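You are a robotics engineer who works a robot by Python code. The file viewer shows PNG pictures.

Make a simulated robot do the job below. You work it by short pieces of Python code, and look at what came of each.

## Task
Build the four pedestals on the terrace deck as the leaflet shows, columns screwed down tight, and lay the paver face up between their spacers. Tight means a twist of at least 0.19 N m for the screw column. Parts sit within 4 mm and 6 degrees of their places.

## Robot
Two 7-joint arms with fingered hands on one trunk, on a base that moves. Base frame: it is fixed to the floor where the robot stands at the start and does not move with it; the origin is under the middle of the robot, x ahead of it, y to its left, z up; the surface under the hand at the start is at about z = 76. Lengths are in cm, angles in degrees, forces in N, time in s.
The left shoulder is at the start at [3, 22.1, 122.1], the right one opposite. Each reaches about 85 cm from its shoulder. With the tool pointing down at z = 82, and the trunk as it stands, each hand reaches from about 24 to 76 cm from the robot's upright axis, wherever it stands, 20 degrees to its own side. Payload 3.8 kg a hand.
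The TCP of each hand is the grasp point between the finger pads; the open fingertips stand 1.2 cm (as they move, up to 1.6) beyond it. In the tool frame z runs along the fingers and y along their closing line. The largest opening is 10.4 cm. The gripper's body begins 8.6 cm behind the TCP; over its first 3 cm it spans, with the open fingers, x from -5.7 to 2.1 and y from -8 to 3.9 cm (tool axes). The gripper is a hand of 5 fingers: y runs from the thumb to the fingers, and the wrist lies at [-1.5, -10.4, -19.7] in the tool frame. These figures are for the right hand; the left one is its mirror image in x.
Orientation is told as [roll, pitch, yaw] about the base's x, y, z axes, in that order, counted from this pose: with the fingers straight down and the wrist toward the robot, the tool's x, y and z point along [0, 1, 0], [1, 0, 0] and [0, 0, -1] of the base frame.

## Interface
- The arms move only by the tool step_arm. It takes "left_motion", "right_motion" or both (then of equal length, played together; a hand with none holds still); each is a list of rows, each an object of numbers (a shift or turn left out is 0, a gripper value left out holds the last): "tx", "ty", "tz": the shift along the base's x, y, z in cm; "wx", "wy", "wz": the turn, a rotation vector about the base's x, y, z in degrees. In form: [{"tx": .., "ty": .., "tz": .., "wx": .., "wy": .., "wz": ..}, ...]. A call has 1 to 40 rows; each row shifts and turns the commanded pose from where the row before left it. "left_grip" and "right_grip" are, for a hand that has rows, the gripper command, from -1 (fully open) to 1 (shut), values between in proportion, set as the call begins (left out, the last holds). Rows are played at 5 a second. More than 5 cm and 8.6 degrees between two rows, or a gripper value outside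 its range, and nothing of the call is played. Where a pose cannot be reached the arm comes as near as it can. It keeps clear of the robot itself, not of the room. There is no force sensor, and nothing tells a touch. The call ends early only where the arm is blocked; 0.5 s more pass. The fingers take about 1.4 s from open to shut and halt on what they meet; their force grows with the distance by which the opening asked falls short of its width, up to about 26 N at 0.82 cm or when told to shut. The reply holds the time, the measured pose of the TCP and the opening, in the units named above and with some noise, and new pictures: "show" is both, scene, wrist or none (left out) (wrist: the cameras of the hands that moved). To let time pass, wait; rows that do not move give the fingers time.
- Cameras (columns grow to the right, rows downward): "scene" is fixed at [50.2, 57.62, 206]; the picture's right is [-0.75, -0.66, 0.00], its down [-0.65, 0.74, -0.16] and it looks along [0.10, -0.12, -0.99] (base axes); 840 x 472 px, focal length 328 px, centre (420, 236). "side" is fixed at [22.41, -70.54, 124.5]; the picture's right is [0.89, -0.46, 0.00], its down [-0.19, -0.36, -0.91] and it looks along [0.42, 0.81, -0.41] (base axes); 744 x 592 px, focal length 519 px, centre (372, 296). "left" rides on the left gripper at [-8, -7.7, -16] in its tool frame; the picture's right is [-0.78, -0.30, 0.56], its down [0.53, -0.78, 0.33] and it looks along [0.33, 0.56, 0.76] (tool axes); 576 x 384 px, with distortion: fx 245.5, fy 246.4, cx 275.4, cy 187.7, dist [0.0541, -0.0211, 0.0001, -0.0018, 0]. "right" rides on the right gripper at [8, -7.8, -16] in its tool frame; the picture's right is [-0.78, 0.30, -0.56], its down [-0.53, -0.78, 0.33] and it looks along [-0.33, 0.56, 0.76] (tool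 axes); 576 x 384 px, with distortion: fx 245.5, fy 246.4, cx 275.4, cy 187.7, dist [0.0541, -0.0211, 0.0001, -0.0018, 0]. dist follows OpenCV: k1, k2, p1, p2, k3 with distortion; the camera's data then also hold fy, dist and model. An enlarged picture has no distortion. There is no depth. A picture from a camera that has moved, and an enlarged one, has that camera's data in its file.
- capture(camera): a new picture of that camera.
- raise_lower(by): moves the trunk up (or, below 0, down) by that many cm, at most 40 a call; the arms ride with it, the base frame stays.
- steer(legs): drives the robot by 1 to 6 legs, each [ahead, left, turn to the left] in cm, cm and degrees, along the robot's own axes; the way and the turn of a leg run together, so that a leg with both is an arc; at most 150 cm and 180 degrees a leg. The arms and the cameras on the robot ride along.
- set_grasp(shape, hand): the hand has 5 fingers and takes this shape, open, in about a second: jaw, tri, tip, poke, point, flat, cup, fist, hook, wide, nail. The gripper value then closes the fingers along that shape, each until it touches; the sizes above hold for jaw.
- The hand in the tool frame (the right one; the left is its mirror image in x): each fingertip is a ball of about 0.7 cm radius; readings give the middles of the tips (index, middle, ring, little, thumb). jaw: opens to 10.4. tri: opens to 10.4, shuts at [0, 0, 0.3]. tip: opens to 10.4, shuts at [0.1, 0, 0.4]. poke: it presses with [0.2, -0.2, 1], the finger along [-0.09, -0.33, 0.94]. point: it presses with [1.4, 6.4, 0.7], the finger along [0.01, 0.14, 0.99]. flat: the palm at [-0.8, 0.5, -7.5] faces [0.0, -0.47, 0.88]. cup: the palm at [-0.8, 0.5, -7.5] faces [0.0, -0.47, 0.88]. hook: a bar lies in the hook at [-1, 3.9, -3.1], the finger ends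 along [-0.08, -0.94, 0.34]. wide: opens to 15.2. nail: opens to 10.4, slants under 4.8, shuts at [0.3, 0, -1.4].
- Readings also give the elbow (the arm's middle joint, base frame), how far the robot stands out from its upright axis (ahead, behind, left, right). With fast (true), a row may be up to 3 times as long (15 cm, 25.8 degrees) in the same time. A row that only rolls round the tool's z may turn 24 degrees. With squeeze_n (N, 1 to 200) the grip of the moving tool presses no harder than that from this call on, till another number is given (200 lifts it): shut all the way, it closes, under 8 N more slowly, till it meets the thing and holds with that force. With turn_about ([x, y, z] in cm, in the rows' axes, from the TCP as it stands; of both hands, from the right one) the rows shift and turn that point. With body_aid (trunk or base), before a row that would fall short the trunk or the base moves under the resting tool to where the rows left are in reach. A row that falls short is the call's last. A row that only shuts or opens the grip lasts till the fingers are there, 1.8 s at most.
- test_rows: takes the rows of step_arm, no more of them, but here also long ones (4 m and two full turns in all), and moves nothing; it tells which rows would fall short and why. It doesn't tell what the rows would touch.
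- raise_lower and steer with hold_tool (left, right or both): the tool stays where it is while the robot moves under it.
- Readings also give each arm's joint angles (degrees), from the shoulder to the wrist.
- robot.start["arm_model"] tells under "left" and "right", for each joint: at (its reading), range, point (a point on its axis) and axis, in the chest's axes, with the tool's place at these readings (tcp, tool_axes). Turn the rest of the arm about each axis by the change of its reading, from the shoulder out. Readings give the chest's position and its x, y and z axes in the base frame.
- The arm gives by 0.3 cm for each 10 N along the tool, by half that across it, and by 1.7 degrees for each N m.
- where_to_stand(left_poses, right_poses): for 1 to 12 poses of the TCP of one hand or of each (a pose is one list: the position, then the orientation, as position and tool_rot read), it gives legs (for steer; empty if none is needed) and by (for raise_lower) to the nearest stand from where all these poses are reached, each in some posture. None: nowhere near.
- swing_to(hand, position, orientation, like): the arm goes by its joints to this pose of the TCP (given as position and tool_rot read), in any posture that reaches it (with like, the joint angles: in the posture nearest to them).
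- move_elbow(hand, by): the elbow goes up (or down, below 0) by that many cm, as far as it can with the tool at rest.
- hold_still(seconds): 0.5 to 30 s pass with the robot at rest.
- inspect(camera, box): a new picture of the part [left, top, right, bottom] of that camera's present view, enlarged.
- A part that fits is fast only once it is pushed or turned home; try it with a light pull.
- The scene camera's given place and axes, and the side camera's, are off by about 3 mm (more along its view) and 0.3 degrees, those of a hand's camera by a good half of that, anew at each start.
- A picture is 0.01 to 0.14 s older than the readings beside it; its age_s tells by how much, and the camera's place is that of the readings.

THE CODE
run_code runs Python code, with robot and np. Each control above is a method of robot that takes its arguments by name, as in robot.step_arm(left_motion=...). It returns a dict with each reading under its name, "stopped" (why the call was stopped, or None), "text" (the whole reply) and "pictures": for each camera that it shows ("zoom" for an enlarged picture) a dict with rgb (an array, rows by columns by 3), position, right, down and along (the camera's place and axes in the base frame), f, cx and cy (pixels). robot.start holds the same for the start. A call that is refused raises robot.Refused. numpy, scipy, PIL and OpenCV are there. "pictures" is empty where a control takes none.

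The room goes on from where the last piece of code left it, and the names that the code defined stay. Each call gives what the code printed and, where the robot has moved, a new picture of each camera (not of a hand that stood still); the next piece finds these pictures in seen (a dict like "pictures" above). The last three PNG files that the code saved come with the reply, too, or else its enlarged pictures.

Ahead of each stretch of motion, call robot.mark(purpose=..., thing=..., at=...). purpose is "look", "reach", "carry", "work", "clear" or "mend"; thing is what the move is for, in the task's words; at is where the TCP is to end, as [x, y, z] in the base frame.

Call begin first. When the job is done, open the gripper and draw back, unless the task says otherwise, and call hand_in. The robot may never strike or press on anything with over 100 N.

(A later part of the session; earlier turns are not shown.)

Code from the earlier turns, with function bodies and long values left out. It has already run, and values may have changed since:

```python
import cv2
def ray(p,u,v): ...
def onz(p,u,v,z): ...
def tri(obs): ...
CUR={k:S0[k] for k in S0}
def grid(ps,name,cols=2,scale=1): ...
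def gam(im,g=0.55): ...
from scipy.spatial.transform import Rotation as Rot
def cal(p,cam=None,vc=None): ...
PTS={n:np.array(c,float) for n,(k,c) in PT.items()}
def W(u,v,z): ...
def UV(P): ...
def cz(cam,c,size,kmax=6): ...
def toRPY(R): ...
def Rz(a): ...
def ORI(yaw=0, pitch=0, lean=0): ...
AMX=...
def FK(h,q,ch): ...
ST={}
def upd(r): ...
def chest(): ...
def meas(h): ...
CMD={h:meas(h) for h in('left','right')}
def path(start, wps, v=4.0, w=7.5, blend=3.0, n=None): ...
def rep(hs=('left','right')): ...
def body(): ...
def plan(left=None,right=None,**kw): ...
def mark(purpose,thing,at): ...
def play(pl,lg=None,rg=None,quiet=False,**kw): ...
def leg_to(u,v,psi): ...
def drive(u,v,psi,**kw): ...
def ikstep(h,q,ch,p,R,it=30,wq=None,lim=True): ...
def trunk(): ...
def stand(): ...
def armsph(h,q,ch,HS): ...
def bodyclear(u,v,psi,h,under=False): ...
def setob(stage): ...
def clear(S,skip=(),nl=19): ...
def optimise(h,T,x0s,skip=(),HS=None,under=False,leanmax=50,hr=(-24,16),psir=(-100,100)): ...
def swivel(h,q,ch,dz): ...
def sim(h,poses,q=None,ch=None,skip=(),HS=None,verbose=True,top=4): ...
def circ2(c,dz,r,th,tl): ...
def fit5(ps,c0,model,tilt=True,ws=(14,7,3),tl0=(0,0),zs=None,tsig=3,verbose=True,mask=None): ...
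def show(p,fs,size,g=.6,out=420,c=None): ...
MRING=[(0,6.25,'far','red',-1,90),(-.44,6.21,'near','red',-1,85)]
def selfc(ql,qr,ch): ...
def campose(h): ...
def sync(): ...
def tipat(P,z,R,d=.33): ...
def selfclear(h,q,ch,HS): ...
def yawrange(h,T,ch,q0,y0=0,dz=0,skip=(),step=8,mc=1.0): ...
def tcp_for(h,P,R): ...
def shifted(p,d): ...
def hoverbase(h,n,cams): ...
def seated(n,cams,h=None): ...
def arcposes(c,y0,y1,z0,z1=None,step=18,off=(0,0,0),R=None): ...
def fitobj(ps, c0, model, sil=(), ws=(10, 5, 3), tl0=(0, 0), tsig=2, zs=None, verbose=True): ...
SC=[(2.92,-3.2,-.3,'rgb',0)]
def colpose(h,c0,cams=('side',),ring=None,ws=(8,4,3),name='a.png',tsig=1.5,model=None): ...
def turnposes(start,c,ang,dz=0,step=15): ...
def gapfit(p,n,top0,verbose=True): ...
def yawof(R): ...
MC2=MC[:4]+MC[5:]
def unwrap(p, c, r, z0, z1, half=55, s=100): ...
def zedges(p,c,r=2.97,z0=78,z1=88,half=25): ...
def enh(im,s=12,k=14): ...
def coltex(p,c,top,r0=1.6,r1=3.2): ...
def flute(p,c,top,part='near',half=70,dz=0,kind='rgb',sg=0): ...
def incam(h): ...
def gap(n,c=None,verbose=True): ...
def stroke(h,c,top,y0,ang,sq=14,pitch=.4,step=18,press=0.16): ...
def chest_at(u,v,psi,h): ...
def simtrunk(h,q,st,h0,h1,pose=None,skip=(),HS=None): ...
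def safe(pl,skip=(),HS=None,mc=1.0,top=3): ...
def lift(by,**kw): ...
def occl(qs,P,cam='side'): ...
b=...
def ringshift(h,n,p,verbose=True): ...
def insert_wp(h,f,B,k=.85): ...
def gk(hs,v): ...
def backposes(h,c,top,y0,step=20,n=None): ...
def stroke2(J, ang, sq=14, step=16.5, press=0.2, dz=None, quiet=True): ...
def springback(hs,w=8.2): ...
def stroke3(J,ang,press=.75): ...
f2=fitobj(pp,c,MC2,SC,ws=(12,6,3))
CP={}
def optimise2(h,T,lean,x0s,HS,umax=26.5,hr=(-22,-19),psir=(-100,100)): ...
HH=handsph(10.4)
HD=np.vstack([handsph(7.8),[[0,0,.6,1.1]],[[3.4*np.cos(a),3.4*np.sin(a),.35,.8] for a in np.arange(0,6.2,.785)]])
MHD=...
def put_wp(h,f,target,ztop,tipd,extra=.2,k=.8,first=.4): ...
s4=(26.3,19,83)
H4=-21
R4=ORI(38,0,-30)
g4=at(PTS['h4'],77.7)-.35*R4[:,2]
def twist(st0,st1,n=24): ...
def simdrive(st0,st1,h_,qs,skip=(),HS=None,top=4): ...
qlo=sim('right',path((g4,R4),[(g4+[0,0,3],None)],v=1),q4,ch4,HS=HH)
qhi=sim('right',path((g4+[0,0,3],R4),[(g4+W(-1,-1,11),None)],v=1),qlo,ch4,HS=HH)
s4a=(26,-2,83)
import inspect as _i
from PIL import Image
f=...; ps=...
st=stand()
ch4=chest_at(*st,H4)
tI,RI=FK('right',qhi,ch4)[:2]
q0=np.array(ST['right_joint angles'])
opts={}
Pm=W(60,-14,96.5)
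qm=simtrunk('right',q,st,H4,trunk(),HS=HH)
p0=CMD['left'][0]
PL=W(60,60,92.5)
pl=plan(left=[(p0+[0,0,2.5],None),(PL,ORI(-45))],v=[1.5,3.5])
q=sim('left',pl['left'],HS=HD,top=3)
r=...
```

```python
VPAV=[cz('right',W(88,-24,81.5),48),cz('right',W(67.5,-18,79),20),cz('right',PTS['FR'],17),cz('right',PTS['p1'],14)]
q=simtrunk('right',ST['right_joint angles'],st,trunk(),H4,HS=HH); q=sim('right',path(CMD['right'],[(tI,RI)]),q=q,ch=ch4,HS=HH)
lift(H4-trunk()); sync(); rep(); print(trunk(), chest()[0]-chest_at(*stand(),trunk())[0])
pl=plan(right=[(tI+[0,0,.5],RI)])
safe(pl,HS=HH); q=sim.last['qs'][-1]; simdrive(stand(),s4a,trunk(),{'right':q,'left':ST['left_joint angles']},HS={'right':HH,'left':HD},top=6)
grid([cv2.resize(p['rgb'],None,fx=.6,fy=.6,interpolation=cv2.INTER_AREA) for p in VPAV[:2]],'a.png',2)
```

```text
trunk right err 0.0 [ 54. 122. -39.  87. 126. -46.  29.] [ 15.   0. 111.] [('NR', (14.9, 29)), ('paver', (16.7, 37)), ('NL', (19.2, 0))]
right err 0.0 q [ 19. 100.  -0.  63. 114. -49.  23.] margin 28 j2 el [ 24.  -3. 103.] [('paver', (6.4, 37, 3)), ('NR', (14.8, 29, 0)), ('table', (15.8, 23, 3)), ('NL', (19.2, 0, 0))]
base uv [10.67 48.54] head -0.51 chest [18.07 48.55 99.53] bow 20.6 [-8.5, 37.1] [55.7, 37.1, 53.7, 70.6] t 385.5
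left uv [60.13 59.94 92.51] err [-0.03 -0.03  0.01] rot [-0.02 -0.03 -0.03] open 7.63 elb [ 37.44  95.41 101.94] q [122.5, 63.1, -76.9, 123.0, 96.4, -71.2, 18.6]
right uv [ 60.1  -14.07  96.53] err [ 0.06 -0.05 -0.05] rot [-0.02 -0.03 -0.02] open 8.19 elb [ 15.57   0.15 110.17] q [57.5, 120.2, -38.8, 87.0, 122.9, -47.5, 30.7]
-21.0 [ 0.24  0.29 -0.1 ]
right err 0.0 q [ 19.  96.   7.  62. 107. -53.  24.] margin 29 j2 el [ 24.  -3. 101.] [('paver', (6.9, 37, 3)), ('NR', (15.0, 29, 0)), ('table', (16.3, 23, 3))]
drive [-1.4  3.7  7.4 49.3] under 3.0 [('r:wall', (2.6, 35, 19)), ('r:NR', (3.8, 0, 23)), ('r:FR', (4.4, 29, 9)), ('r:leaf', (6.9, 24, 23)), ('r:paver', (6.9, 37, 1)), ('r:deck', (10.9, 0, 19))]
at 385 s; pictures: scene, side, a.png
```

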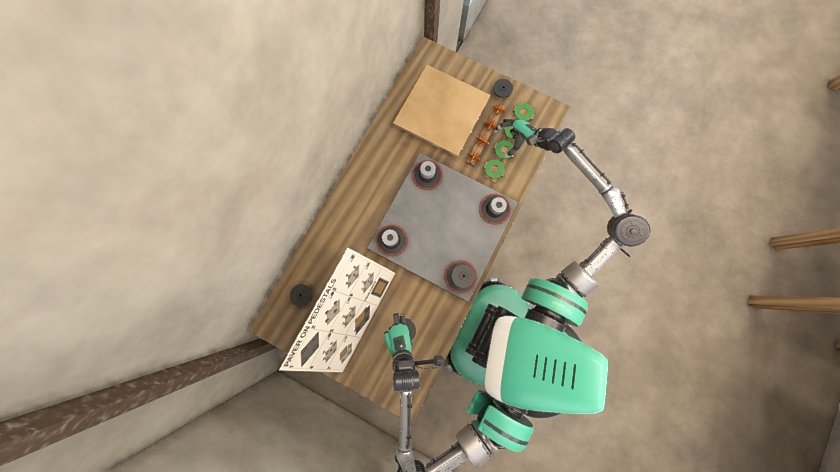

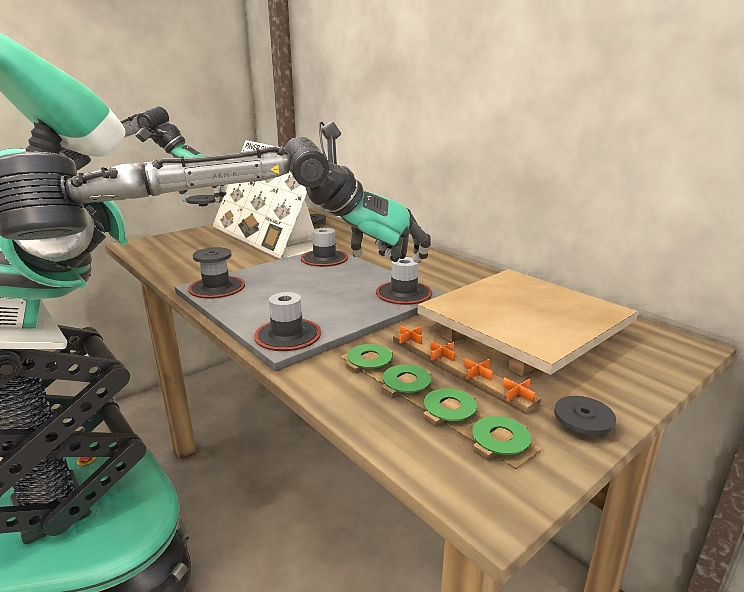

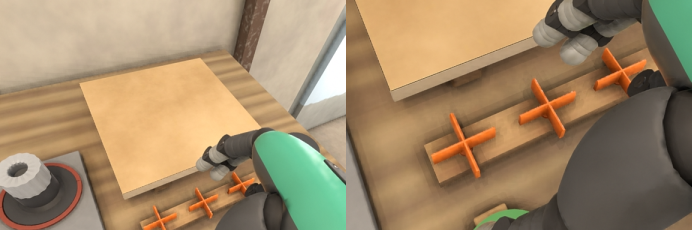

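```python
def dense(start,poses,k=5):
    out=[]; a=start
    for b in poses:
        dR=Rot.from_matrix(b[1]@a[1].T).as_rotvec()
        for f in np.arange(1,k+1)/k: out.append((a[0]+(b[0]-a[0])*f,Rot.from_rotvec(dR*f).as_matrix()@a[1]))
        a=b
    return out
def toSt(s0,s1,p,R):
    M=Rz(s1[2]-s0[2]); return W(s1[0],s1[1],0)+M@(p-W(s0[0],s0[1],0)),M@R
def whole(q,st=None):
    st=st or stand(); p,R=FK('right',q,chest_at(*st,H4))[:2]
    simdrive(st,s4a,H4,{'right':q},HS=HH,top=4)
    a=toSt(st,s4a,p,R); b=toSt(s4,s4a,g4+[0,0,3],R4)
    q=sim('right',dense(a,[b],20),q=q,ch=chest_at(*s4a,H4),HS=HH)
    simdrive(s4a,s4,H4,{'right':q},HS=HH,top=7)
    q=sim('right',dense((g4+[0,0,3],R4),[(g4,R4)],6),q=q,ch=chest_at(*s4,H4),HS=HH,top=7); return q
q=sim('right',dense(CMD['right'],pl['right'],10),HS=HH)
whole(q); print(); whole(qhi)
```

```text
right err 0.0 q [ 20.  98.   2.  62. 111. -51.  23.] margin 27 j2 el [ 24.  -3. 102.] [('paver', (6.9, 37, 39)), ('NR', (14.7, 29, 0)), ('table', (16.3, 23, 39)), ('NL', (18.9, 0, 39))]
drive [-1.4  3.7  7.4 49.3] under 3.0 [('r:wall', (2.6, 35, 19)), ('r:NR', (3.8, 0, 23)), ('r:FR', (4.4, 29, 9)), ('r:leaf', (6.9, 24, 23))]
right err 0.0 q [ -7.  99.  12.  59. 126. -38.  14.] margin 37 j5 el [ 79.   8. 102.] [('wall', (3.5, 42, 19)), ('NR', (3.8, 0, 19)), ('leaf', (4.5, 24, 13)), ('table', (7.8, 23, 19))]
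drive [-1.7  3.6  7.4 74.1] under 2.7 [('r:leaf', (0.9, 11, 23)), ('r:NL', (2.9, 0, 23)), ('r:wall', (3.2, 42, 23)), ('r:NR', (3.8, 0, 0)), ('r:wedge', (5.6, 29, 9)), ('r:table', (7.8, 23, 23)), ('r:FR', (9.4, 5, 0))]
right err 0.0 q [-16.  99.  15.  58. 132. -34.  11.] margin 31 j5 el [ 79.  29. 101.] [('leaf', (1.1, 11, 0)), ('NL', (2.9, 0, 5)), ('wall', (3.2, 42, 5)), ('table', (4.8, 23, 5)), ('wedge', (5.1, 29, 5)), ('FL', (9.0, 5, 5)), ('deck', (10.9, 0, 0))]

drive [-1.4  3.7  7.4 49.3] under 3.0 [('r:wall', (2.7, 35, 19)), ('r:FR', (3.6, 29, 8)), ('r:NR', (3.8, 0, 23)), ('r:paver', (6.0, 37, 7))]
right err 0.0 q [ 48.  83. -19.  59.  96. -50.  21.] margin 55 j6 el [79.  7. 95.] [('FR', (3.3, 5, 19)), ('wall', (3.5, 42, 19)), ('NR', (3.8, 0, 19)), ('leaf', (4.4, 24, 13))]
drive [-1.7  3.6  7.4 74.1] under 2.7 [('r:leaf', (2.3, 11, 23)), ('r:NL', (2.9, 0, 23)), ('r:wall', (3.2, 42, 23)), ('r:FR', (3.3, 5, 0)), ('r:FL', (3.4, 5, 23)), ('r:NR', (3.8, 0, 0)), ('r:wedge', (5.6, 29, 9))]
right err 0.0 q [ 45.  82. -20.  58.  98. -47.  20.] margin 56 j4 el [79. 28. 95.] [('leaf', (2.4, 10, 0)), ('FL', (2.7, 5, 5)), ('NL', (2.9, 0, 5)), ('wall', (3.2, 42, 5)), ('table', (4.8, 23, 5)), ('wedge', (5.1, 29, 5)), ('deck', (9.5, 5, 5))]
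at 385 s; pictures: none, as the robot has not moved
```

```python
s4a=(26,-2,83)
play(pl,rg=-1); 
c=simdrive(stand(),s4a,trunk(),{'right':ST['right_joint angles'],'left':ST['left_joint angles']},HS={'right':HH,'left':HD},top=6)
print(leg_to(*s4a))
if c>2.2: drive(*s4a)
```

```text
right uv [ 66.82 -19.83  89.44] err [-0.26  0.14 -0.06] rot [0.07 0.07 0.1 ] open 10.21 elb [ 24.07  -2.52 102.03] q [24.3, 98.4, -1.6, 63.0, 111.1, -51.4, 23.6]
drive [-1.4  3.7  7.4 49.3] under 3.0 [('r:wall', (2.8, 35, 19)), ('r:NR', (3.8, 0, 23)), ('r:FR', (4.5, 29, 9)), ('r:leaf', (7.1, 24, 23)), ('r:paver', (7.2, 37, 7)), ('r:deck', (10.9, 0, 19))]
[-23.85, -52.65, 83.51]
base uv [25.97 -2.28] head 82.59 chest [26.95  4.56 99.36] bow 20.7 [-8.3, 37.3] [62.7, 38.7, 53.7, 76.4] t 391.1
left uv [20.83 47.66 92.35] err [ 0.04  0.01 -0.04] rot [0.03 0.01 0.02] open 7.7 elb [-16.93  29.7  101.99] q [122.5, 63.0, -76.8, 123.0, 96.5, -71.3, 18.6]
right uv [100.63  44.63  89.5 ] err [-0.05  0.06  0.07] rot [-0.03  0.01 -0.02] open 10.21 elb [ 78.27   3.99 102.45] q [24.6, 98.3, -2.0, 63.2, 110.9, -51.2, 23.8]
at 391 s; pictures: scene, right, left, side
```

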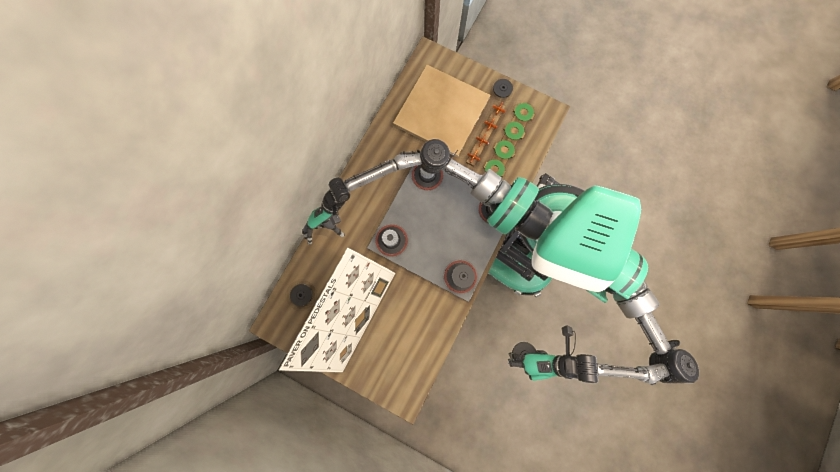

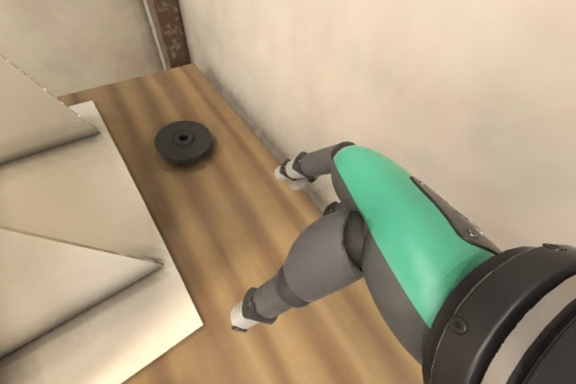

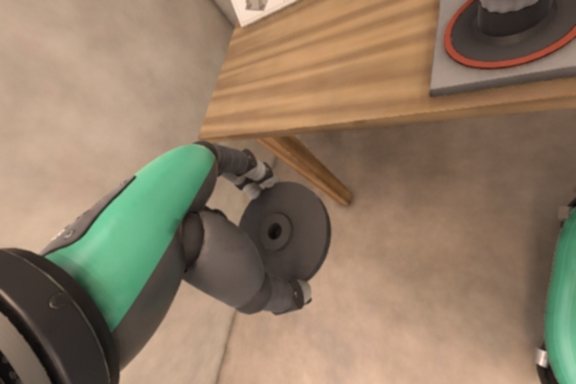

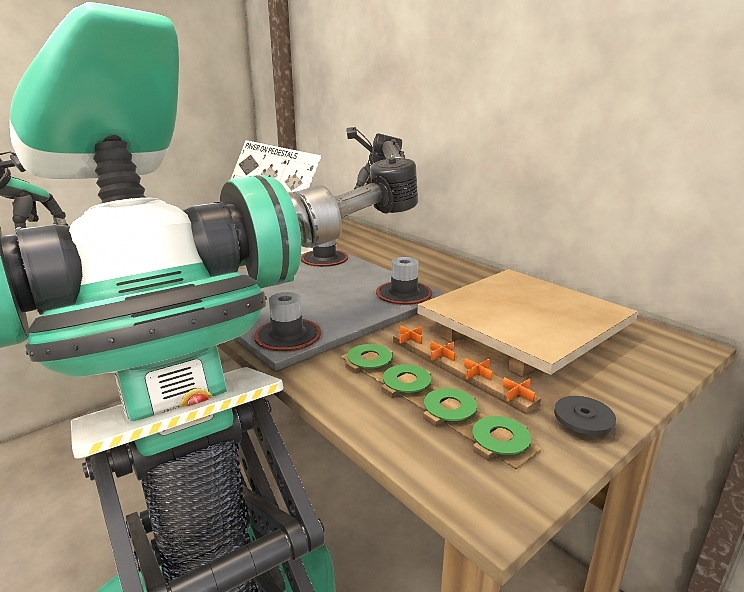

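```python
pr=cal(CUR['right'],'right')
for px in [(203,325),(92,101),(162,265),(98,134)]: print(px,UV(onz(pr,px,76.4)).round(1))
ps=[cz('right',PTS['h4'],14),cz('scene',PTS['h4'],16)]
f=fitobj(ps[:1],PTS['h4'],MHD,ws=(14,7,3),tsig=.2,zs=.01); f2=fitobj(ps[1:],PTS['h4'],MHD,ws=(14,7,3),tsig=.2,zs=.01)
grid([show(p,[f,f2],14) for p in ps]+[cv2.resize(gam(cz('side',PTS['NR']+[-3,0,9],30),.7),(530,420))],'a.png',3)
st=stand(); b=toSt(s4,st,g4+[0,0,3],R4); pl=plan(right=[b],v=3)
q=sim('right',dense(CMD['right'],pl['right'],8),HS=HH)
for dz in (0,-4,-5,-6,-7):
    q2=swivel('right',q,chest(),dz) if dz else q; print(dz,q2.round(0),UV(FK('right',q2,chest())[2][3]).round(1)); simdrive(st,s4,trunk(),{'right':q2},HS=HH,top=6)
```

```text
Traceback (most recent call last):
  File "code104", line 3, in <module>
    for px in [(203,325),(92,101),(162,265),(98,134)]: print(px,UV(onz(pr,px,76.4)).round(1))
                                                                   ~~~^^^^^^^^^^^^
TypeError: onz() missing 1 required positional argument: 'z'
at 391 s; pictures: none, as the robot has not moved
```

```python
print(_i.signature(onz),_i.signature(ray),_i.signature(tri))
for px in [(203,325),(92,101),(162,265),(98,134)]: print(px,UV(onz(pr,*px,76.4)).round(1))
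ps=[cz('right',PTS['h4'],14),cz('scene',PTS['h4'],16)]
f=fitobj(ps[:1],PTS['h4'],MHD,ws=(14,7,3),tsig=.2,zs=.01); f2=fitobj(ps[1:],PTS['h4'],MHD,ws=(14,7,3),tsig=.2,zs=.01)
grid([show(p,[f,f2],14) for p in ps]+[cv2.resize(gam(cz('side',PTS['NR']+[-3,0,9],30),.7),(530,420))],'a.png',3)
st=stand(); b=toSt(s4,st,g4+[0,0,3],R4); pl=plan(right=[b],v=3)
q=sim('right',dense(CMD['right'],pl['right'],8),HS=HH)
for dz in (0,-4,-5,-6,-7):
    q2=swivel('right',q,chest(),dz) if dz else q; print(dz,q2.round(0),UV(FK('right',q2,chest())[2][3]).round(1)); simdrive(st,s4,trunk(),{'right':q2},HS=HH,top=6)
```

```text
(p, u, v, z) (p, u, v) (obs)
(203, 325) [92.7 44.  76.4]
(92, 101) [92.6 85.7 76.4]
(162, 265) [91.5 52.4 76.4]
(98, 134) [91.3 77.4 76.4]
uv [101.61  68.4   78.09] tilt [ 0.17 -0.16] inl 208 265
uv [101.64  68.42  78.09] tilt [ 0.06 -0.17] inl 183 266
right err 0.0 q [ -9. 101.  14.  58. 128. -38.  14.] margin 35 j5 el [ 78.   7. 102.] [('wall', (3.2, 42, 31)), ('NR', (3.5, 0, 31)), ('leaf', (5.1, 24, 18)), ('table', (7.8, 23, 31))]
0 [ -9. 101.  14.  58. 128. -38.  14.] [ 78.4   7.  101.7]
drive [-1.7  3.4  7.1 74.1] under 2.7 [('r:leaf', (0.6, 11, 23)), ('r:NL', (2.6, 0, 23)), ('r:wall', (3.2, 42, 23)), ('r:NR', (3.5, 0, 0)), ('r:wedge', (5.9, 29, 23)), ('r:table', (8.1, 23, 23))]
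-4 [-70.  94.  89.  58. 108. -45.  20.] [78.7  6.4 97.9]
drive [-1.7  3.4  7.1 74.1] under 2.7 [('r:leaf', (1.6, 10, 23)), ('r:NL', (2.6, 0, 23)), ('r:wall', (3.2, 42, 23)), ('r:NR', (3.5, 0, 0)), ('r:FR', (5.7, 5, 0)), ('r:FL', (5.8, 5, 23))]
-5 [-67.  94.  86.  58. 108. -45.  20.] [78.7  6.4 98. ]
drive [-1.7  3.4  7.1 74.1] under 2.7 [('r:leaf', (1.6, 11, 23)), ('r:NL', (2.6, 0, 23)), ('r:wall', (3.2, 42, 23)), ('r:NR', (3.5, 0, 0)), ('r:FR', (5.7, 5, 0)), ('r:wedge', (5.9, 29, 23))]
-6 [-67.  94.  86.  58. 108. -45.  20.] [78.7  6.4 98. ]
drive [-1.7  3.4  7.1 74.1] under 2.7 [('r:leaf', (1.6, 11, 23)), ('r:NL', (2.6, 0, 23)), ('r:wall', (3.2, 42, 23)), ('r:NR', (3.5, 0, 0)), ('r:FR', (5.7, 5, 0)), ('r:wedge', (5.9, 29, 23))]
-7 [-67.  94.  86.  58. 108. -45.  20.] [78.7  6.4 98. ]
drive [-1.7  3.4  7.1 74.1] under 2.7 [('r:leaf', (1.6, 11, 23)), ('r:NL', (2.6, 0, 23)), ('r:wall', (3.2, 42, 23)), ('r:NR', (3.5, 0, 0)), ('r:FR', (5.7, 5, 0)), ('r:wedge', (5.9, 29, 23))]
at 391 s; pictures: a.png
```

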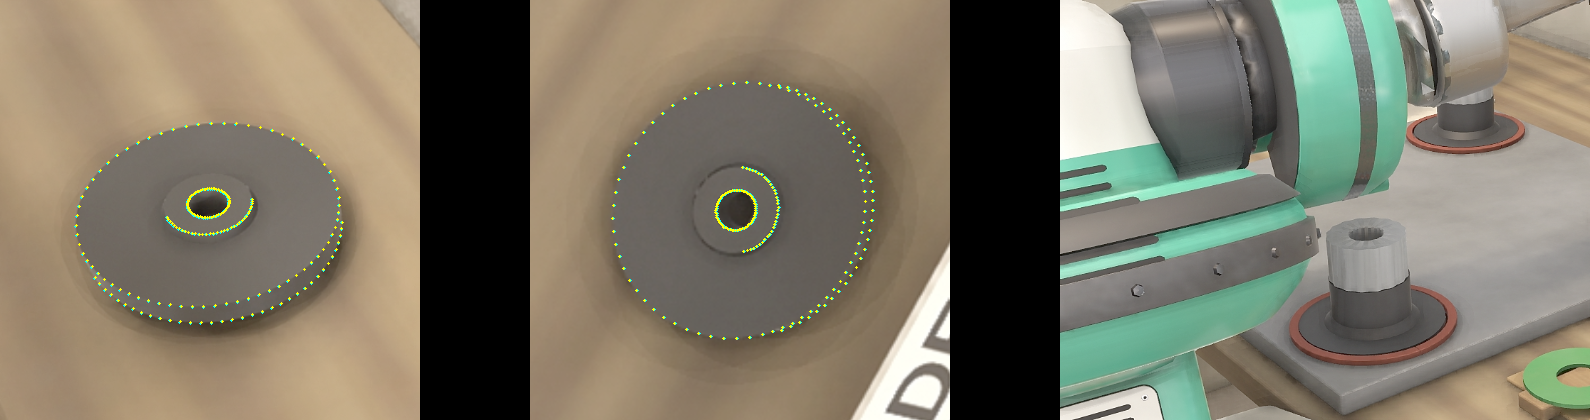

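```python
qn=np.array(ST['right_joint angles'])
for dz in (-1,-2,-3,-3.5,-4,-4.5,-5):
    q2=swivel('right',qn,chest(),dz); print(dz,q2.round(0),UV(FK('right',q2,chest())[2][3]).round(1))
    q3=sim('right',dense(CMD['right'],pl['right'],8),q=q2,HS=HH,top=2); simdrive(st,s4,trunk(),{'right':q3},HS=HH,top=6)
```

```text
-1 [ 25.  96.   1.  63. 107. -53.  25.] [ 78.5   4.2 101.4]
right err 0.0 q [-10. 100.  14.  58. 128. -38.  14.] margin 36 j5 el [ 78.   7. 102.] [('wall', (3.2, 42, 31)), ('NR', (3.5, 0, 31))]
drive [-1.7  3.4  7.1 74.1] under 2.7 [('r:leaf', (0.6, 11, 23)), ('r:NL', (2.6, 0, 23)), ('r:wall', (3.2, 42, 23)), ('r:NR', (3.5, 0, 0)), ('r:wedge', (5.9, 29, 23)), ('r:table', (8.1, 23, 23))]
-2 [ 23.  94.   6.  63. 103. -55.  25.] [ 78.6   4.3 100.4]
right err 0.0 q [-10. 100.  15.  58. 127. -38.  14.] margin 36 j5 el [ 78.   7. 102.] [('wall', (3.2, 42, 31)), ('NR', (3.5, 0, 31))]
drive [-1.7  3.4  7.1 74.1] under 2.7 [('r:leaf', (0.7, 11, 23)), ('r:NL', (2.6, 0, 23)), ('r:wall', (3.2, 42, 23)), ('r:NR', (3.5, 0, 0)), ('r:wedge', (5.9, 29, 23)), ('r:table', (8.1, 23, 23))]
-3 [ 12.  92.  20.  63.  99. -57.  26.] [78.7  4.5 99.4]
right err 0.0 q [-12.  99.  19.  58. 125. -39.  15.] margin 39 j5 el [ 79.   7. 101.] [('wall', (3.2, 42, 31)), ('NR', (3.5, 0, 31))]
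drive [-1.7  3.4  7.1 74.1] under 2.7 [('r:leaf', (0.8, 11, 23)), ('r:NL', (2.6, 0, 23)), ('r:wall', (3.2, 42, 23)), ('r:NR', (3.5, 0, 0)), ('r:wedge', (5.9, 29, 23)), ('r:table', (8.1, 23, 23))]
-3.5 [-17.  91.  51.  63.  97. -58.  26.] [78.7  4.6 99. ]
right err 0.0 q [-29.  95.  43.  58. 115. -42.  18.] margin 36 j1 el [79.  7. 99.] [('wall', (3.2, 42, 31)), ('NR', (3.5, 0, 31))]
drive [-1.7  3.4  7.1 74.1] under 2.7 [('r:leaf', (1.3, 11, 23)), ('r:NL', (2.6, 0, 23)), ('r:wall', (3.2, 42, 23)), ('r:NR', (3.5, 0, 0)), ('r:wedge', (5.9, 29, 23)), ('r:FR', (7.1, 5, 0))]
-4 [-17.  91.  51.  63.  97. -58.  26.] [78.7  4.6 99. ]
right err 0.0 q [-29.  95.  43.  58. 115. -42.  18.] margin 36 j1 el [79.  7. 99.] [('wall', (3.2, 42, 31)), ('NR', (3.5, 0, 31))]
drive [-1.7  3.4  7.1 74.1] under 2.7 [('r:leaf', (1.3, 11, 23)), ('r:NL', (2.6, 0, 23)), ('r:wall', (3.2, 42, 23)), ('r:NR', (3.5, 0, 0)), ('r:wedge', (5.9, 29, 23)), ('r:FR', (7.1, 5, 0))]
-4.5 [-17.  91.  51.  63.  97. -58.  26.] [78.7  4.6 99. ]
right err 0.0 q [-29.  95.  43.  58. 115. -42.  18.] margin 36 j1 el [79.  7. 99.] [('wall', (3.2, 42, 31)), ('NR', (3.5, 0, 31))]
drive [-1.7  3.4  7.1 74.1] under 2.7 [('r:leaf', (1.3, 11, 23)), ('r:NL', (2.6, 0, 23)), ('r:wall', (3.2, 42, 23)), ('r:NR', (3.5, 0, 0)), ('r:wedge', (5.9, 29, 23)), ('r:FR', (7.1, 5, 0))]
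-5 [-17.  91.  51.  63.  97. -58.  26.] [78.7  4.6 99. ]
right err 0.0 q [-29.  95.  43.  58. 115. -42.  18.] margin 36 j1 el [79.  7. 99.] [('wall', (3.2, 42, 31)), ('NR', (3.5, 0, 31))]
drive [-1.7  3.4  7.1 74.1] under 2.7 [('r:leaf', (1.3, 11, 23)), ('r:NL', (2.6, 0, 23)), ('r:wall', (3.2, 42, 23)), ('r:NR', (3.5, 0, 0)), ('r:wedge', (5.9, 29, 23)), ('r:FR', (7.1, 5, 0))]
at 391 s; pictures: none, as the robot has not moved
```

```python
ql,e,P=ikstep('right',qlo,chest(),*b); print(ql.round(1),e,UV(P[3]).round(1),UV(b[0]),yawof(b[1]))
for f_ in np.linspace(0,1,7):
    q_=qn+(ql-qn)*f_; S,t,R,P=armsph('right',q_,chest(),HH); C=clear(S); print(UV(t).round(1),sorted([(round(float(c.min()),1),k) for k,c in C.items()])[:4])
simdrive(st,s4,trunk(),{'right':ql},HS=HH,top=7)
# sensitivity: what if the arm picks a slightly different posture
for dz in (-1,1,2):
    q2=swivel('right',ql,chest(),dz); print(dz,q2.round(0),UV(FK('right',q2,chest())[2][3]).round(1)); simdrive(st,s4,trunk(),{'right':q2},HS=HH,top=5)
print(ST['right_elbow'] if 'right_elbow' in ST else [k for k in ST if 'elbow' in k], FK('right',qn,chest())[2][3], FK('right',qn,chest())[0]-meas('right')[0])
```

```text
[ 51.4  81.1 -19.1  57.9  93.3 -52.1  21.2] 2.9916265436100857e-05 [78.5  6.7 94.7] [101.77  46.49  81.  ] 37.589999999999996
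[100.8  44.6  89.3] [(3.5, 'NR'), (4.2, 'wall'), (7.2, 'leaf'), (9.9, 'FR')]
[101.7  44.   87.9] [(3.3, 'wall'), (3.5, 'NR'), (7.4, 'leaf'), (8.5, 'FR')]
[102.3  43.8  86.4] [(2.8, 'wall'), (3.5, 'NR'), (7.1, 'FR'), (7.4, 'leaf')]
[102.6  44.   84.9] [(2.5, 'wall'), (3.5, 'NR'), (5.8, 'FR'), (7.2, 'leaf')]
[102.6  44.5  83.5] [(2.5, 'wall'), (3.5, 'NR'), (4.5, 'FR'), (6.8, 'leaf')]
[102.3  45.3  82.2] [(2.7, 'wall'), (3.4, 'FR'), (3.5, 'NR'), (6.2, 'leaf')]
[101.8  46.5  81. ] [(2.6, 'FR'), (3.2, 'wall'), (3.5, 'NR'), (5.5, 'leaf')]
drive [-1.7  3.4  7.1 74.1] under 2.7 [('r:leaf', (1.9, 10, 23)), ('r:FL', (2.6, 5, 23)), ('r:NL', (2.6, 0, 23)), ('r:FR', (2.7, 5, 0)), ('r:wall', (3.2, 42, 23)), ('r:NR', (3.5, 0, 0)), ('r:wedge', (5.9, 29, 23))]
-1 [ 48.  79. -12.  58.  89. -54.  21.] [78.4  7.  93.7]
drive [-1.7  3.4  7.1 74.1] under 2.7 [('r:FL', (1.7, 5, 23)), ('r:leaf', (2.0, 10, 23)), ('r:FR', (2.0, 5, 0)), ('r:NL', (2.6, 0, 23)), ('r:wall', (3.2, 42, 23))]
1 [ 58.  83. -29.  58.  97. -50.  21.] [78.6  6.6 95.6]
drive [-1.7  3.4  7.1 74.1] under 2.7 [('r:leaf', (1.9, 10, 23)), ('r:NL', (2.6, 0, 23)), ('r:wall', (3.2, 42, 23)), ('r:FR', (3.5, 5, 0)), ('r:FL', (3.5, 5, 23))]
2 [ 71.  85. -46.  58. 101. -48.  21.] [78.7  6.5 96.5]
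drive [-1.7  3.4  7.1 74.1] under 2.7 [('r:leaf', (1.8, 10, 23)), ('r:NL', (2.6, 0, 23)), ('r:wall', (3.2, 42, 23)), ('r:NR', (3.5, 0, 0)), ('r:FR', (4.4, 5, 0))]
[75.21, 22.03, 102.45] [ 75.27  22.25 102.26] [ 0.12  0.01 -0.16]
at 391 s; pictures: none, as the robot has not moved
```

```python
qlike=swivel('right',ql,chest(),.8); print(qlike.round(0))
r=robot.swing_to(hand='right',position=[float(x) for x in b[0]],orientation=[float(x) for x in toRPY(b[1])],like=[float(x) for x in qlike]); upd(r); print(r['stopped']); sync(); rep(); body()
simdrive(stand(),s4,trunk(),{'right':ST['right_joint angles'],'left':ST['left_joint angles']},HS={'right':HH,'left':HD},top=8)
print(leg_to(*s4))
grid([cv2.resize(gam(cz('side',W(80,8,92),36),.7),(744,592)),cv2.resize(gam(cz('scene',W(90,25,92),60),.8),(1054,592))],'a.png',2)
```

```text
[ 56.  83. -26.  58.  96. -51.  21.]
stopped (right hand): the arm was blocked; the commanded pose is now the measured one
left uv [20.91 47.76 91.09] err [-0.03 -0.01  0.  ] rot [ 0.05 -0.02 -0.01] open 7.71 elb [-16.87  30.28 100.93] q [129.2, 63.2, -81.2, 122.9, 98.9, -70.3, 18.7]
right uv [102.37  44.69  81.23] err [-0.06 -0.02  0.08] rot [-0.09  0.    0.  ] open 10.21 elb [78.91  5.34 95.44] q [31.7, 88.1, -3.6, 60.9, 100.8, -50.2, 22.5]
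base uv [25.96 -2.25] head 82.59 chest [27.09  5.01 97.55] bow 22.2 [-6.0, 39.6] [63.0, 38.7, 53.6, 77.9] t 393.5
drive [-1.7  1.3  7.2 74.1] under 2.7 [('r:NL', (-0.2, 0, 23)), ('r:NR', (0.8, 0, 0)), ('r:FR', (2.3, 5, 0)), ('r:wall', (2.5, 42, 0)), ('r:FL', (2.8, 5, 23)), ('r:leaf', (3.2, 11, 23)), ('r:wedge', (6.4, 29, 23)), ('r:table', (7.3, 23, 23))]
[21.13, 2.32, 0.41]
at 393 s; pictures: scene, right, left, side
```

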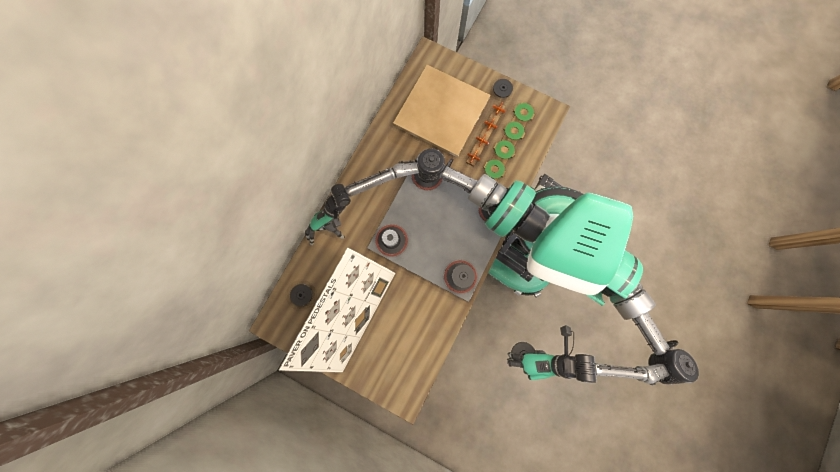

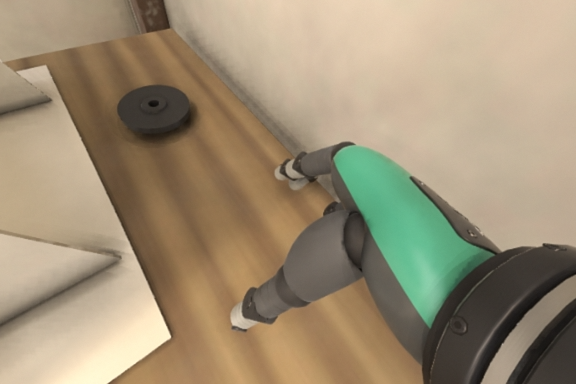

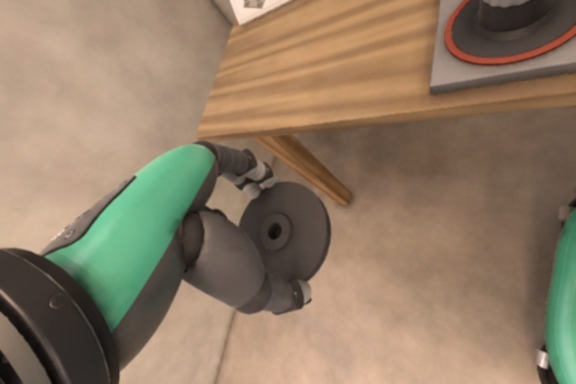

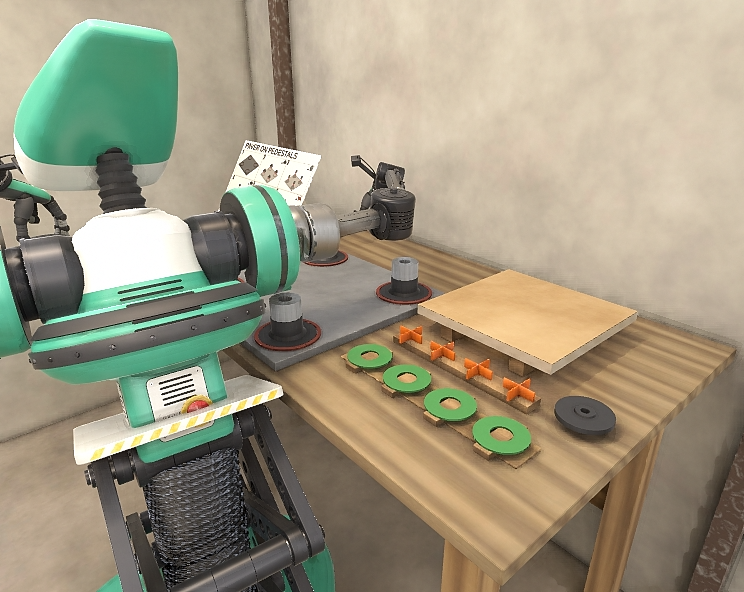

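```python
print(r['text']); print(trunk())
ps=[cz('side',PTS['NR']+[0,0,5],20),cz('side',PTS['FR']+[0,0,6],24),cz('side',W(40,-5,80),26),cz('scene',PTS['NR'],30)]
for n,p in zip(['NR','FR'],ps):
    fr=fit5([p],PTS[n],MRING,tilt=False,zs=.002,ws=(7,3,2),verbose=False); print(n,UV(fr['c']-PTS[n]).round(2),fr['n'],fr['N'])
grid([gam(p,.7) for p in ps],'a.png',2)
```

```text
clock: 393.5
left_position: [9.26, 51.31, 91.09]
left_tool_rot: [-0.4, 0.1, 50.9]
left_opening: 7.71
left_shape: tri
left_fingertips: [[-0.86, 4.71, 0.38], [0.88, 4.7, 0.35], [2.53, -0.4, -6.61], [3.73, -0.59, -7.15], [0.03, -4.27, 0.28]]
left_joint angles: [129.2, 63.2, -81.2, 122.9, 98.9, -70.3, 18.7]
left_elbow: [-23.43, 25.54, 100.93]
right_position: [89.22, 67.21, 81.23]
right_tool_rot: [29.8, 0.2, 49.5]
right_opening: 10.21
right_shape: tri
right_fingertips: [[0.77, 5.78, 0.3], [-0.88, 5.93, 0.38], [-2.44, -0.69, -5.56], [-3.65, -0.85, -6.22], [0.02, -6.05, 0.17]]
right_joint angles: [31.7, 88.1, -3.6, 60.9, 100.8, -50.2, 22.5]
right_elbow: [75.52, 23.5, 95.44]
trunk travel left (down, up): [-6.0, 39.6]
robot x, y, heading: [25.77, 3.83, 96.0]
stands out: [63.0, 38.7, 53.6, 77.9]
chest position: [25.19, 11.16, 97.55]
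chest axes: [[-0.094, 0.9208, -0.3785], [-0.9948, -0.1014, 0.0003], [-0.0382, 0.3766, 0.9256]]
stopped (right hand): the arm was blocked; the commanded pose is now the measured one
-23.5
NR [0.   0.01 0.  ] 97 100
FR [0.01 0.02 0.  ] 98 101
at 393 s; pictures: a.png
```

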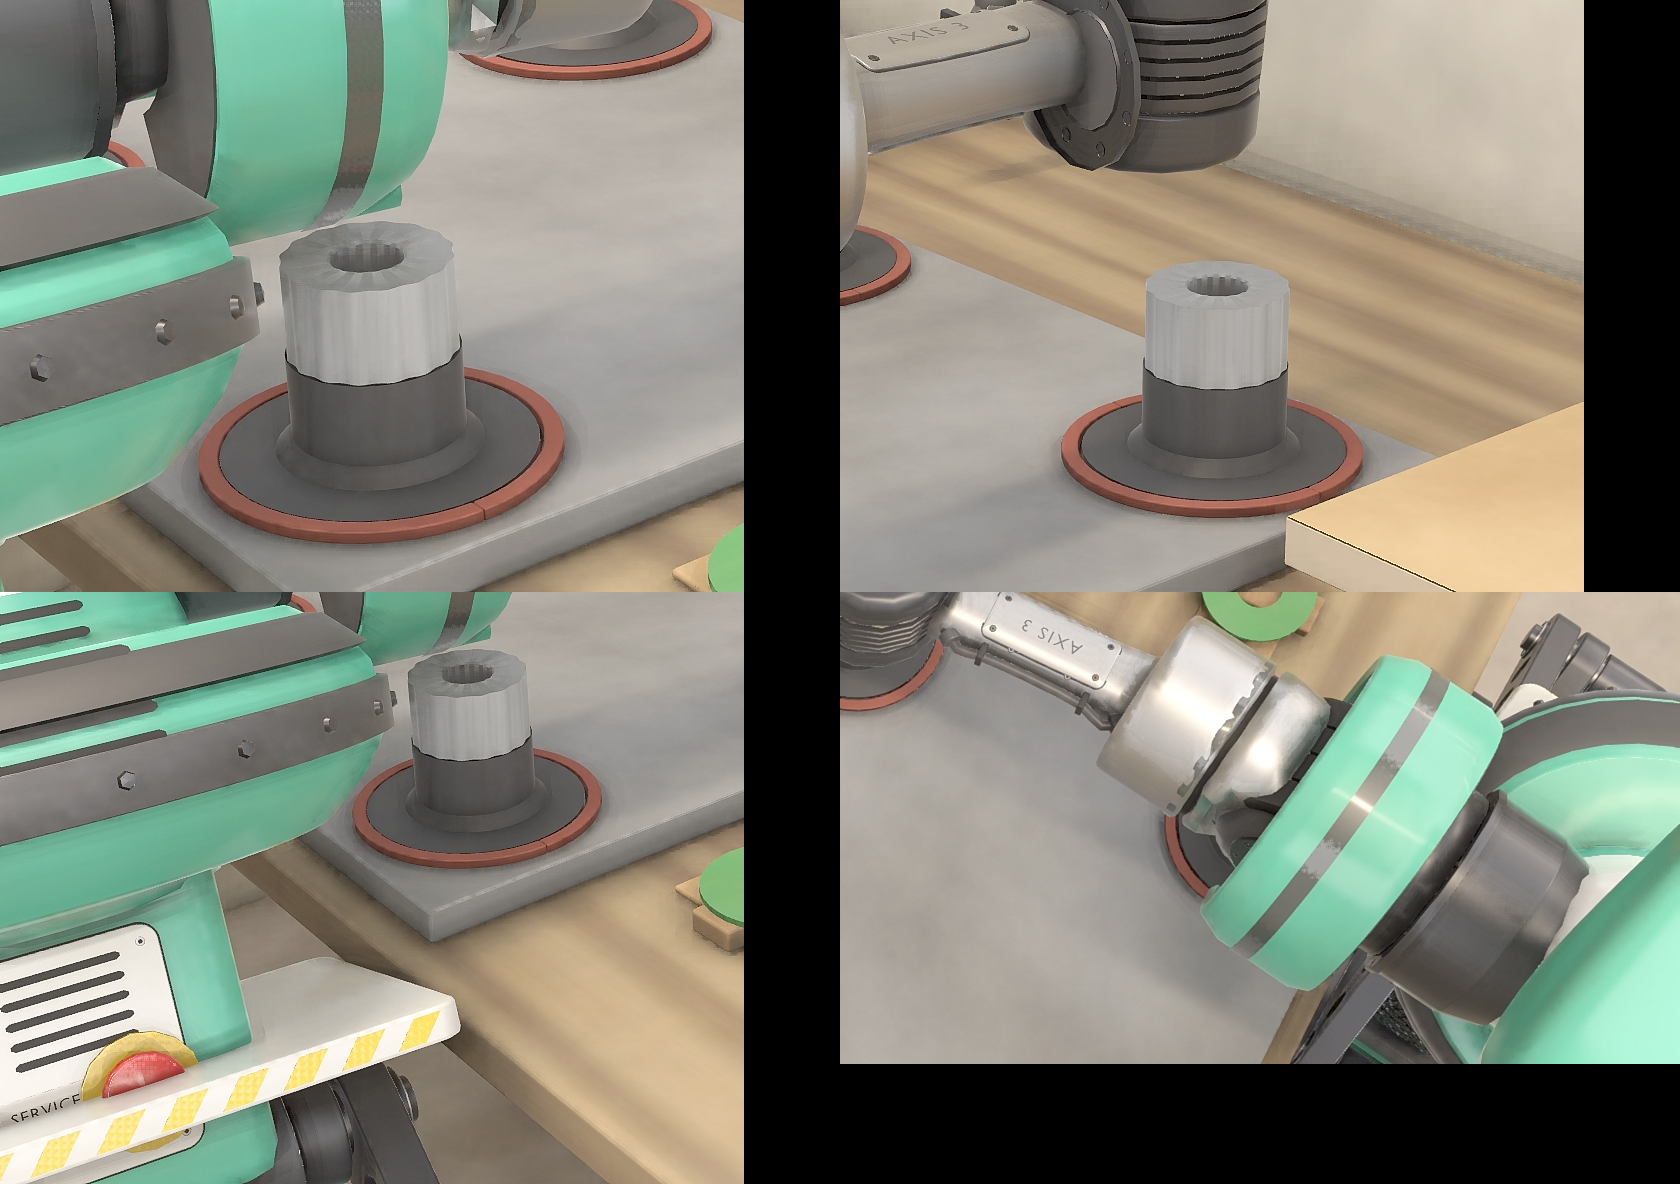

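```python
print(MC2,SC)
for n in ('NR','FR'):
    c0=PTS[n].copy(); c0[2]=85.45
    print(n, UV(CP[n]) if n in CP else None)
old=np.array(Image.open('now_side.png')); new=robot.capture(camera='side')['pictures']['side']['rgb']
cr=lambda im,x,y:cv2.resize(im[y-40:y+45,x-45:x+45],None,fx=6,fy=6,interpolation=cv2.INTER_CUBIC)
grid([cr(old,287,318),cr(new,287,318),cr(old,404,280),cr(new,404,280)],'a.png',2)
st=stand(); qn=np.array(ST['right_joint angles'])
for hh in (-21,-20.5,-20):
    q=simtrunk('right',qn,st,trunk(),hh,HS=HH)
    for s_ in [(26.3,19,83),(26.0,20,82.6),(25.4,21.3,82.6),(26.3,20.5,84)]:
        print(hh,s_); simdrive(st,s_,hh,{'right':q},HS=HH,top=4); a=toSt(st,s_,*CMD['right'])
        sim('right',dense(a,[(g4+[0,0,2.2],R4),(g4,R4)],8),q=q,ch=chest_at(*s_,hh),HS=HH,top=4)
```

```text
[(np.float64(0.0), np.float64(2.9085051393295425), 'far', 'rgb', 0, 90), (np.float64(-0.06819916401894943), np.float64(1.2333901703844994), 'near', 'rgb', 1, 80), (np.float64(-0.10287197779376811), np.float64(1.2713951879726477), 'far', 'rgb', 1, 80), (np.float64(-3.3905165742922634), np.float64(2.883644370118972), 'near', 'log', -1, 50), (0, 2.9, 'near', 'rgb', 0, 80)] [(2.92, -3.2, -0.3, 'rgb', 0)]
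NR [50.21  3.14 85.5 ]
FR [80.67  2.89 85.51]
trunk right err 0.0 [ 38.  82.  -8.  59.  94. -51.  22.] [79.  6. 95.] [('NR', (0.8, 0)), ('FR', (2.1, 5)), ('wall', (2.5, 42))]
-21 (26.3, 19, 83)
drive [-1.7  3.6  7.2 74.1] under 2.7 [('r:wall', (2.5, 42, 0)), ('r:FR', (2.5, 5, 0)), ('r:FL', (2.9, 5, 23)), ('r:NL', (2.9, 0, 23))]
right err 0.0 q [ 40.  78.  -9.  58.  92. -50.  20.] margin 56 j4 el [79. 28. 93.] [('FL', (1.3, 5, 15)), ('leaf', (2.5, 10, 7)), ('wall', (2.7, 42, 0)), ('NL', (2.9, 0, 15))]
-21 (26.0, 20, 82.6)
drive [-1.5  3.7  7.2 73. ] under 3.0 [('r:wall', (2.5, 42, 0)), ('r:FR', (2.5, 5, 0)), ('r:leaf', (2.6, 10, 23)), ('r:FL', (2.8, 5, 23))]
right err 0.0 q [ 36.  80.  -8.  59.  95. -49.  19.] margin 56 j4 el [78. 29. 94.] [('FL', (1.8, 5, 15)), ('leaf', (2.4, 10, 7)), ('wall', (2.7, 42, 0)), ('NL', (2.8, 0, 15))]
-21 (25.4, 21.3, 82.6)
drive [-1.5  3.7  7.2 71.7] under 3.0 [('r:leaf', (1.3, 10, 23)), ('r:wall', (2.5, 42, 0)), ('r:FR', (2.5, 5, 0)), ('r:FL', (2.6, 5, 23))]
right err 0.0 q [ 29.  83.  -4.  59. 101. -47.  17.] margin 56 j4 el [78. 29. 95.] [('leaf', (1.5, 11, 0)), ('NL', (2.7, 0, 15)), ('FL', (2.8, 5, 15)), ('wall', (3.2, 42, 15))]
-21 (26.3, 20.5, 84)
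drive [-1.5  3.6  7.2 72.8] under 2.9 [('r:leaf', (1.1, 10, 23)), ('r:wall', (2.5, 42, 0)), ('r:FR', (2.5, 5, 0)), ('r:FL', (2.5, 5, 23))]
right err 0.0 q [ 25.  93. -18.  61. 120. -37.  14.] margin 42 j5 el [79. 29. 99.] [('leaf', (1.1, 10, 1)), ('NL', (2.7, 0, 15)), ('wall', (3.2, 42, 15)), ('table', (4.8, 23, 15))]
trunk right err 0.0 [ 39.  81.  -8.  58.  93. -51.  21.] [78.  6. 95.] [('NR', (0.8, 0)), ('FR', (2.1, 5)), ('wall', (2.5, 42))]
-20.5 (26.3, 19, 83)
drive [-1.7  4.1  7.2 74.1] under 2.7 [('r:wall', (2.5, 42, 0)), ('r:FR', (2.7, 5, 0)), ('r:leaf', (2.9, 11, 23)), ('r:FL', (3.1, 5, 23))]
right err 0.0 q [ 40.  77. -10.  57.  91. -50.  20.] margin 55 j4 el [79. 28. 93.] [('FL', (1.5, 5, 15)), ('leaf', (2.4, 10, 7)), ('wall', (2.7, 42, 0)), ('NL', (3.5, 0, 15))]
-20.5 (26.0, 20, 82.6)
drive [-1.5  4.2  7.2 73. ] under 3.0 [('r:wall', (2.5, 42, 0)), ('r:leaf', (2.5, 10, 23)), ('r:FR', (2.7, 5, 0)), ('r:FL', (2.9, 5, 23))]
right err 0.0 q [ 37.  79.  -8.  58.  94. -49.  19.] margin 56 j4 el [78. 29. 94.] [('FL', (1.9, 5, 15)), ('leaf', (2.3, 10, 7)), ('wall', (2.7, 42, 0)), ('NL', (3.4, 0, 15))]
-20.5 (25.4, 21.3, 82.6)
drive [-1.4  4.2  7.2 71.7] under 3.0 [('r:leaf', (1.2, 10, 23)), ('r:wall', (2.5, 42, 0)), ('r:FR', (2.7, 5, 0)), ('r:FL', (2.8, 5, 23))]
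right err 0.0 q [ 30.  81.  -5.  58.  99. -47.  17.] margin 56 j4 el [78. 29. 95.] [('leaf', (1.5, 11, 0)), ('FL', (2.8, 5, 15)), ('wall', (3.2, 42, 15)), ('NL', (3.3, 0, 15))]
-20.5 (26.3, 20.5, 84)
drive [-1.5  4.1  7.2 72.8] under 2.9 [('r:leaf', (1.1, 10, 23)), ('r:wall', (2.5, 42, 0)), ('r:FR', (2.7, 5, 0)), ('r:FL', (2.7, 5, 23))]
right err 0.0 q [ 13.  84.   8.  61. 102. -45.  18.] margin 58 j5 el [79. 28. 96.] [('leaf', (1.3, 10, 0)), ('wall', (3.2, 42, 15)), ('NL', (3.3, 0, 15)), ('FL', (3.7, 5, 15))]
trunk right err 0.0 [ 39.  80.  -9.  58.  92. -51.  21.] [78.  6. 95.] [('NR', (0.8, 0)), ('FR', (2.1, 5)), ('wall', (2.5, 42))]
-20 (26.3, 19, 83)
drive [-1.7  4.6  7.2 74.1] under 2.7 [('r:wall', (2.5, 42, 0)), ('r:leaf', (2.8, 11, 23)), ('r:FR', (2.9, 5, 0)), ('r:FL', (3.3, 5, 23))]
right err 0.0 q [ 41.  77. -10.  57.  91. -49.  19.] margin 54 j4 el [78. 29. 94.] [('FL', (1.8, 5, 15)), ('leaf', (2.3, 10, 7)), ('wall', (2.7, 42, 0)), ('NL', (4.1, 0, 0))]
-20 (26.0, 20, 82.6)
drive [-1.5  4.7  7.2 73. ] under 3.0 [('r:leaf', (2.4, 10, 23)), ('r:wall', (2.5, 42, 0)), ('r:FR', (2.9, 5, 0)), ('r:FL', (3.1, 5, 23))]
right err 0.0 q [ 38.  78.  -9.  57.  93. -49.  18.] margin 55 j4 el [78. 29. 94.] [('FL', (2.1, 5, 15)), ('leaf', (2.2, 10, 7)), ('wall', (2.7, 42, 0)), ('NL', (4.0, 0, 15))]
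-20 (25.4, 21.3, 82.6)
drive [-1.4  4.7  7.2 71.7] under 3.0 [('r:leaf', (1.1, 10, 23)), ('r:wall', (2.5, 42, 0)), ('r:FR', (2.9, 5, 0)), ('r:FL', (3.0, 5, 23))]
right err 0.0 q [ 32.  80.  -6.  58.  98. -47.  16.] margin 55 j4 el [78. 29. 95.] [('leaf', (1.5, 11, 0)), ('FL', (2.8, 5, 15)), ('wall', (3.2, 42, 15)), ('NL', (3.9, 0, 15))]
-20 (26.3, 20.5, 84)
drive [-1.5  4.6  7.2 72.8] under 2.9 [('r:leaf', (1.0, 10, 23)), ('r:wall', (2.5, 42, 0)), ('r:FL', (2.8, 5, 23)), ('r:FR', (2.9, 5, 0))]
right err 0.0 q [ 16.  85.   1.  60. 106. -42.  17.] margin 57 j5 el [79. 28. 97.] [('leaf', (1.3, 10, 0)), ('wall', (3.2, 42, 15)), ('NL', (3.9, 0, 15)), ('FL', (4.7, 5, 0))]
at 393 s; pictures: a.png
```

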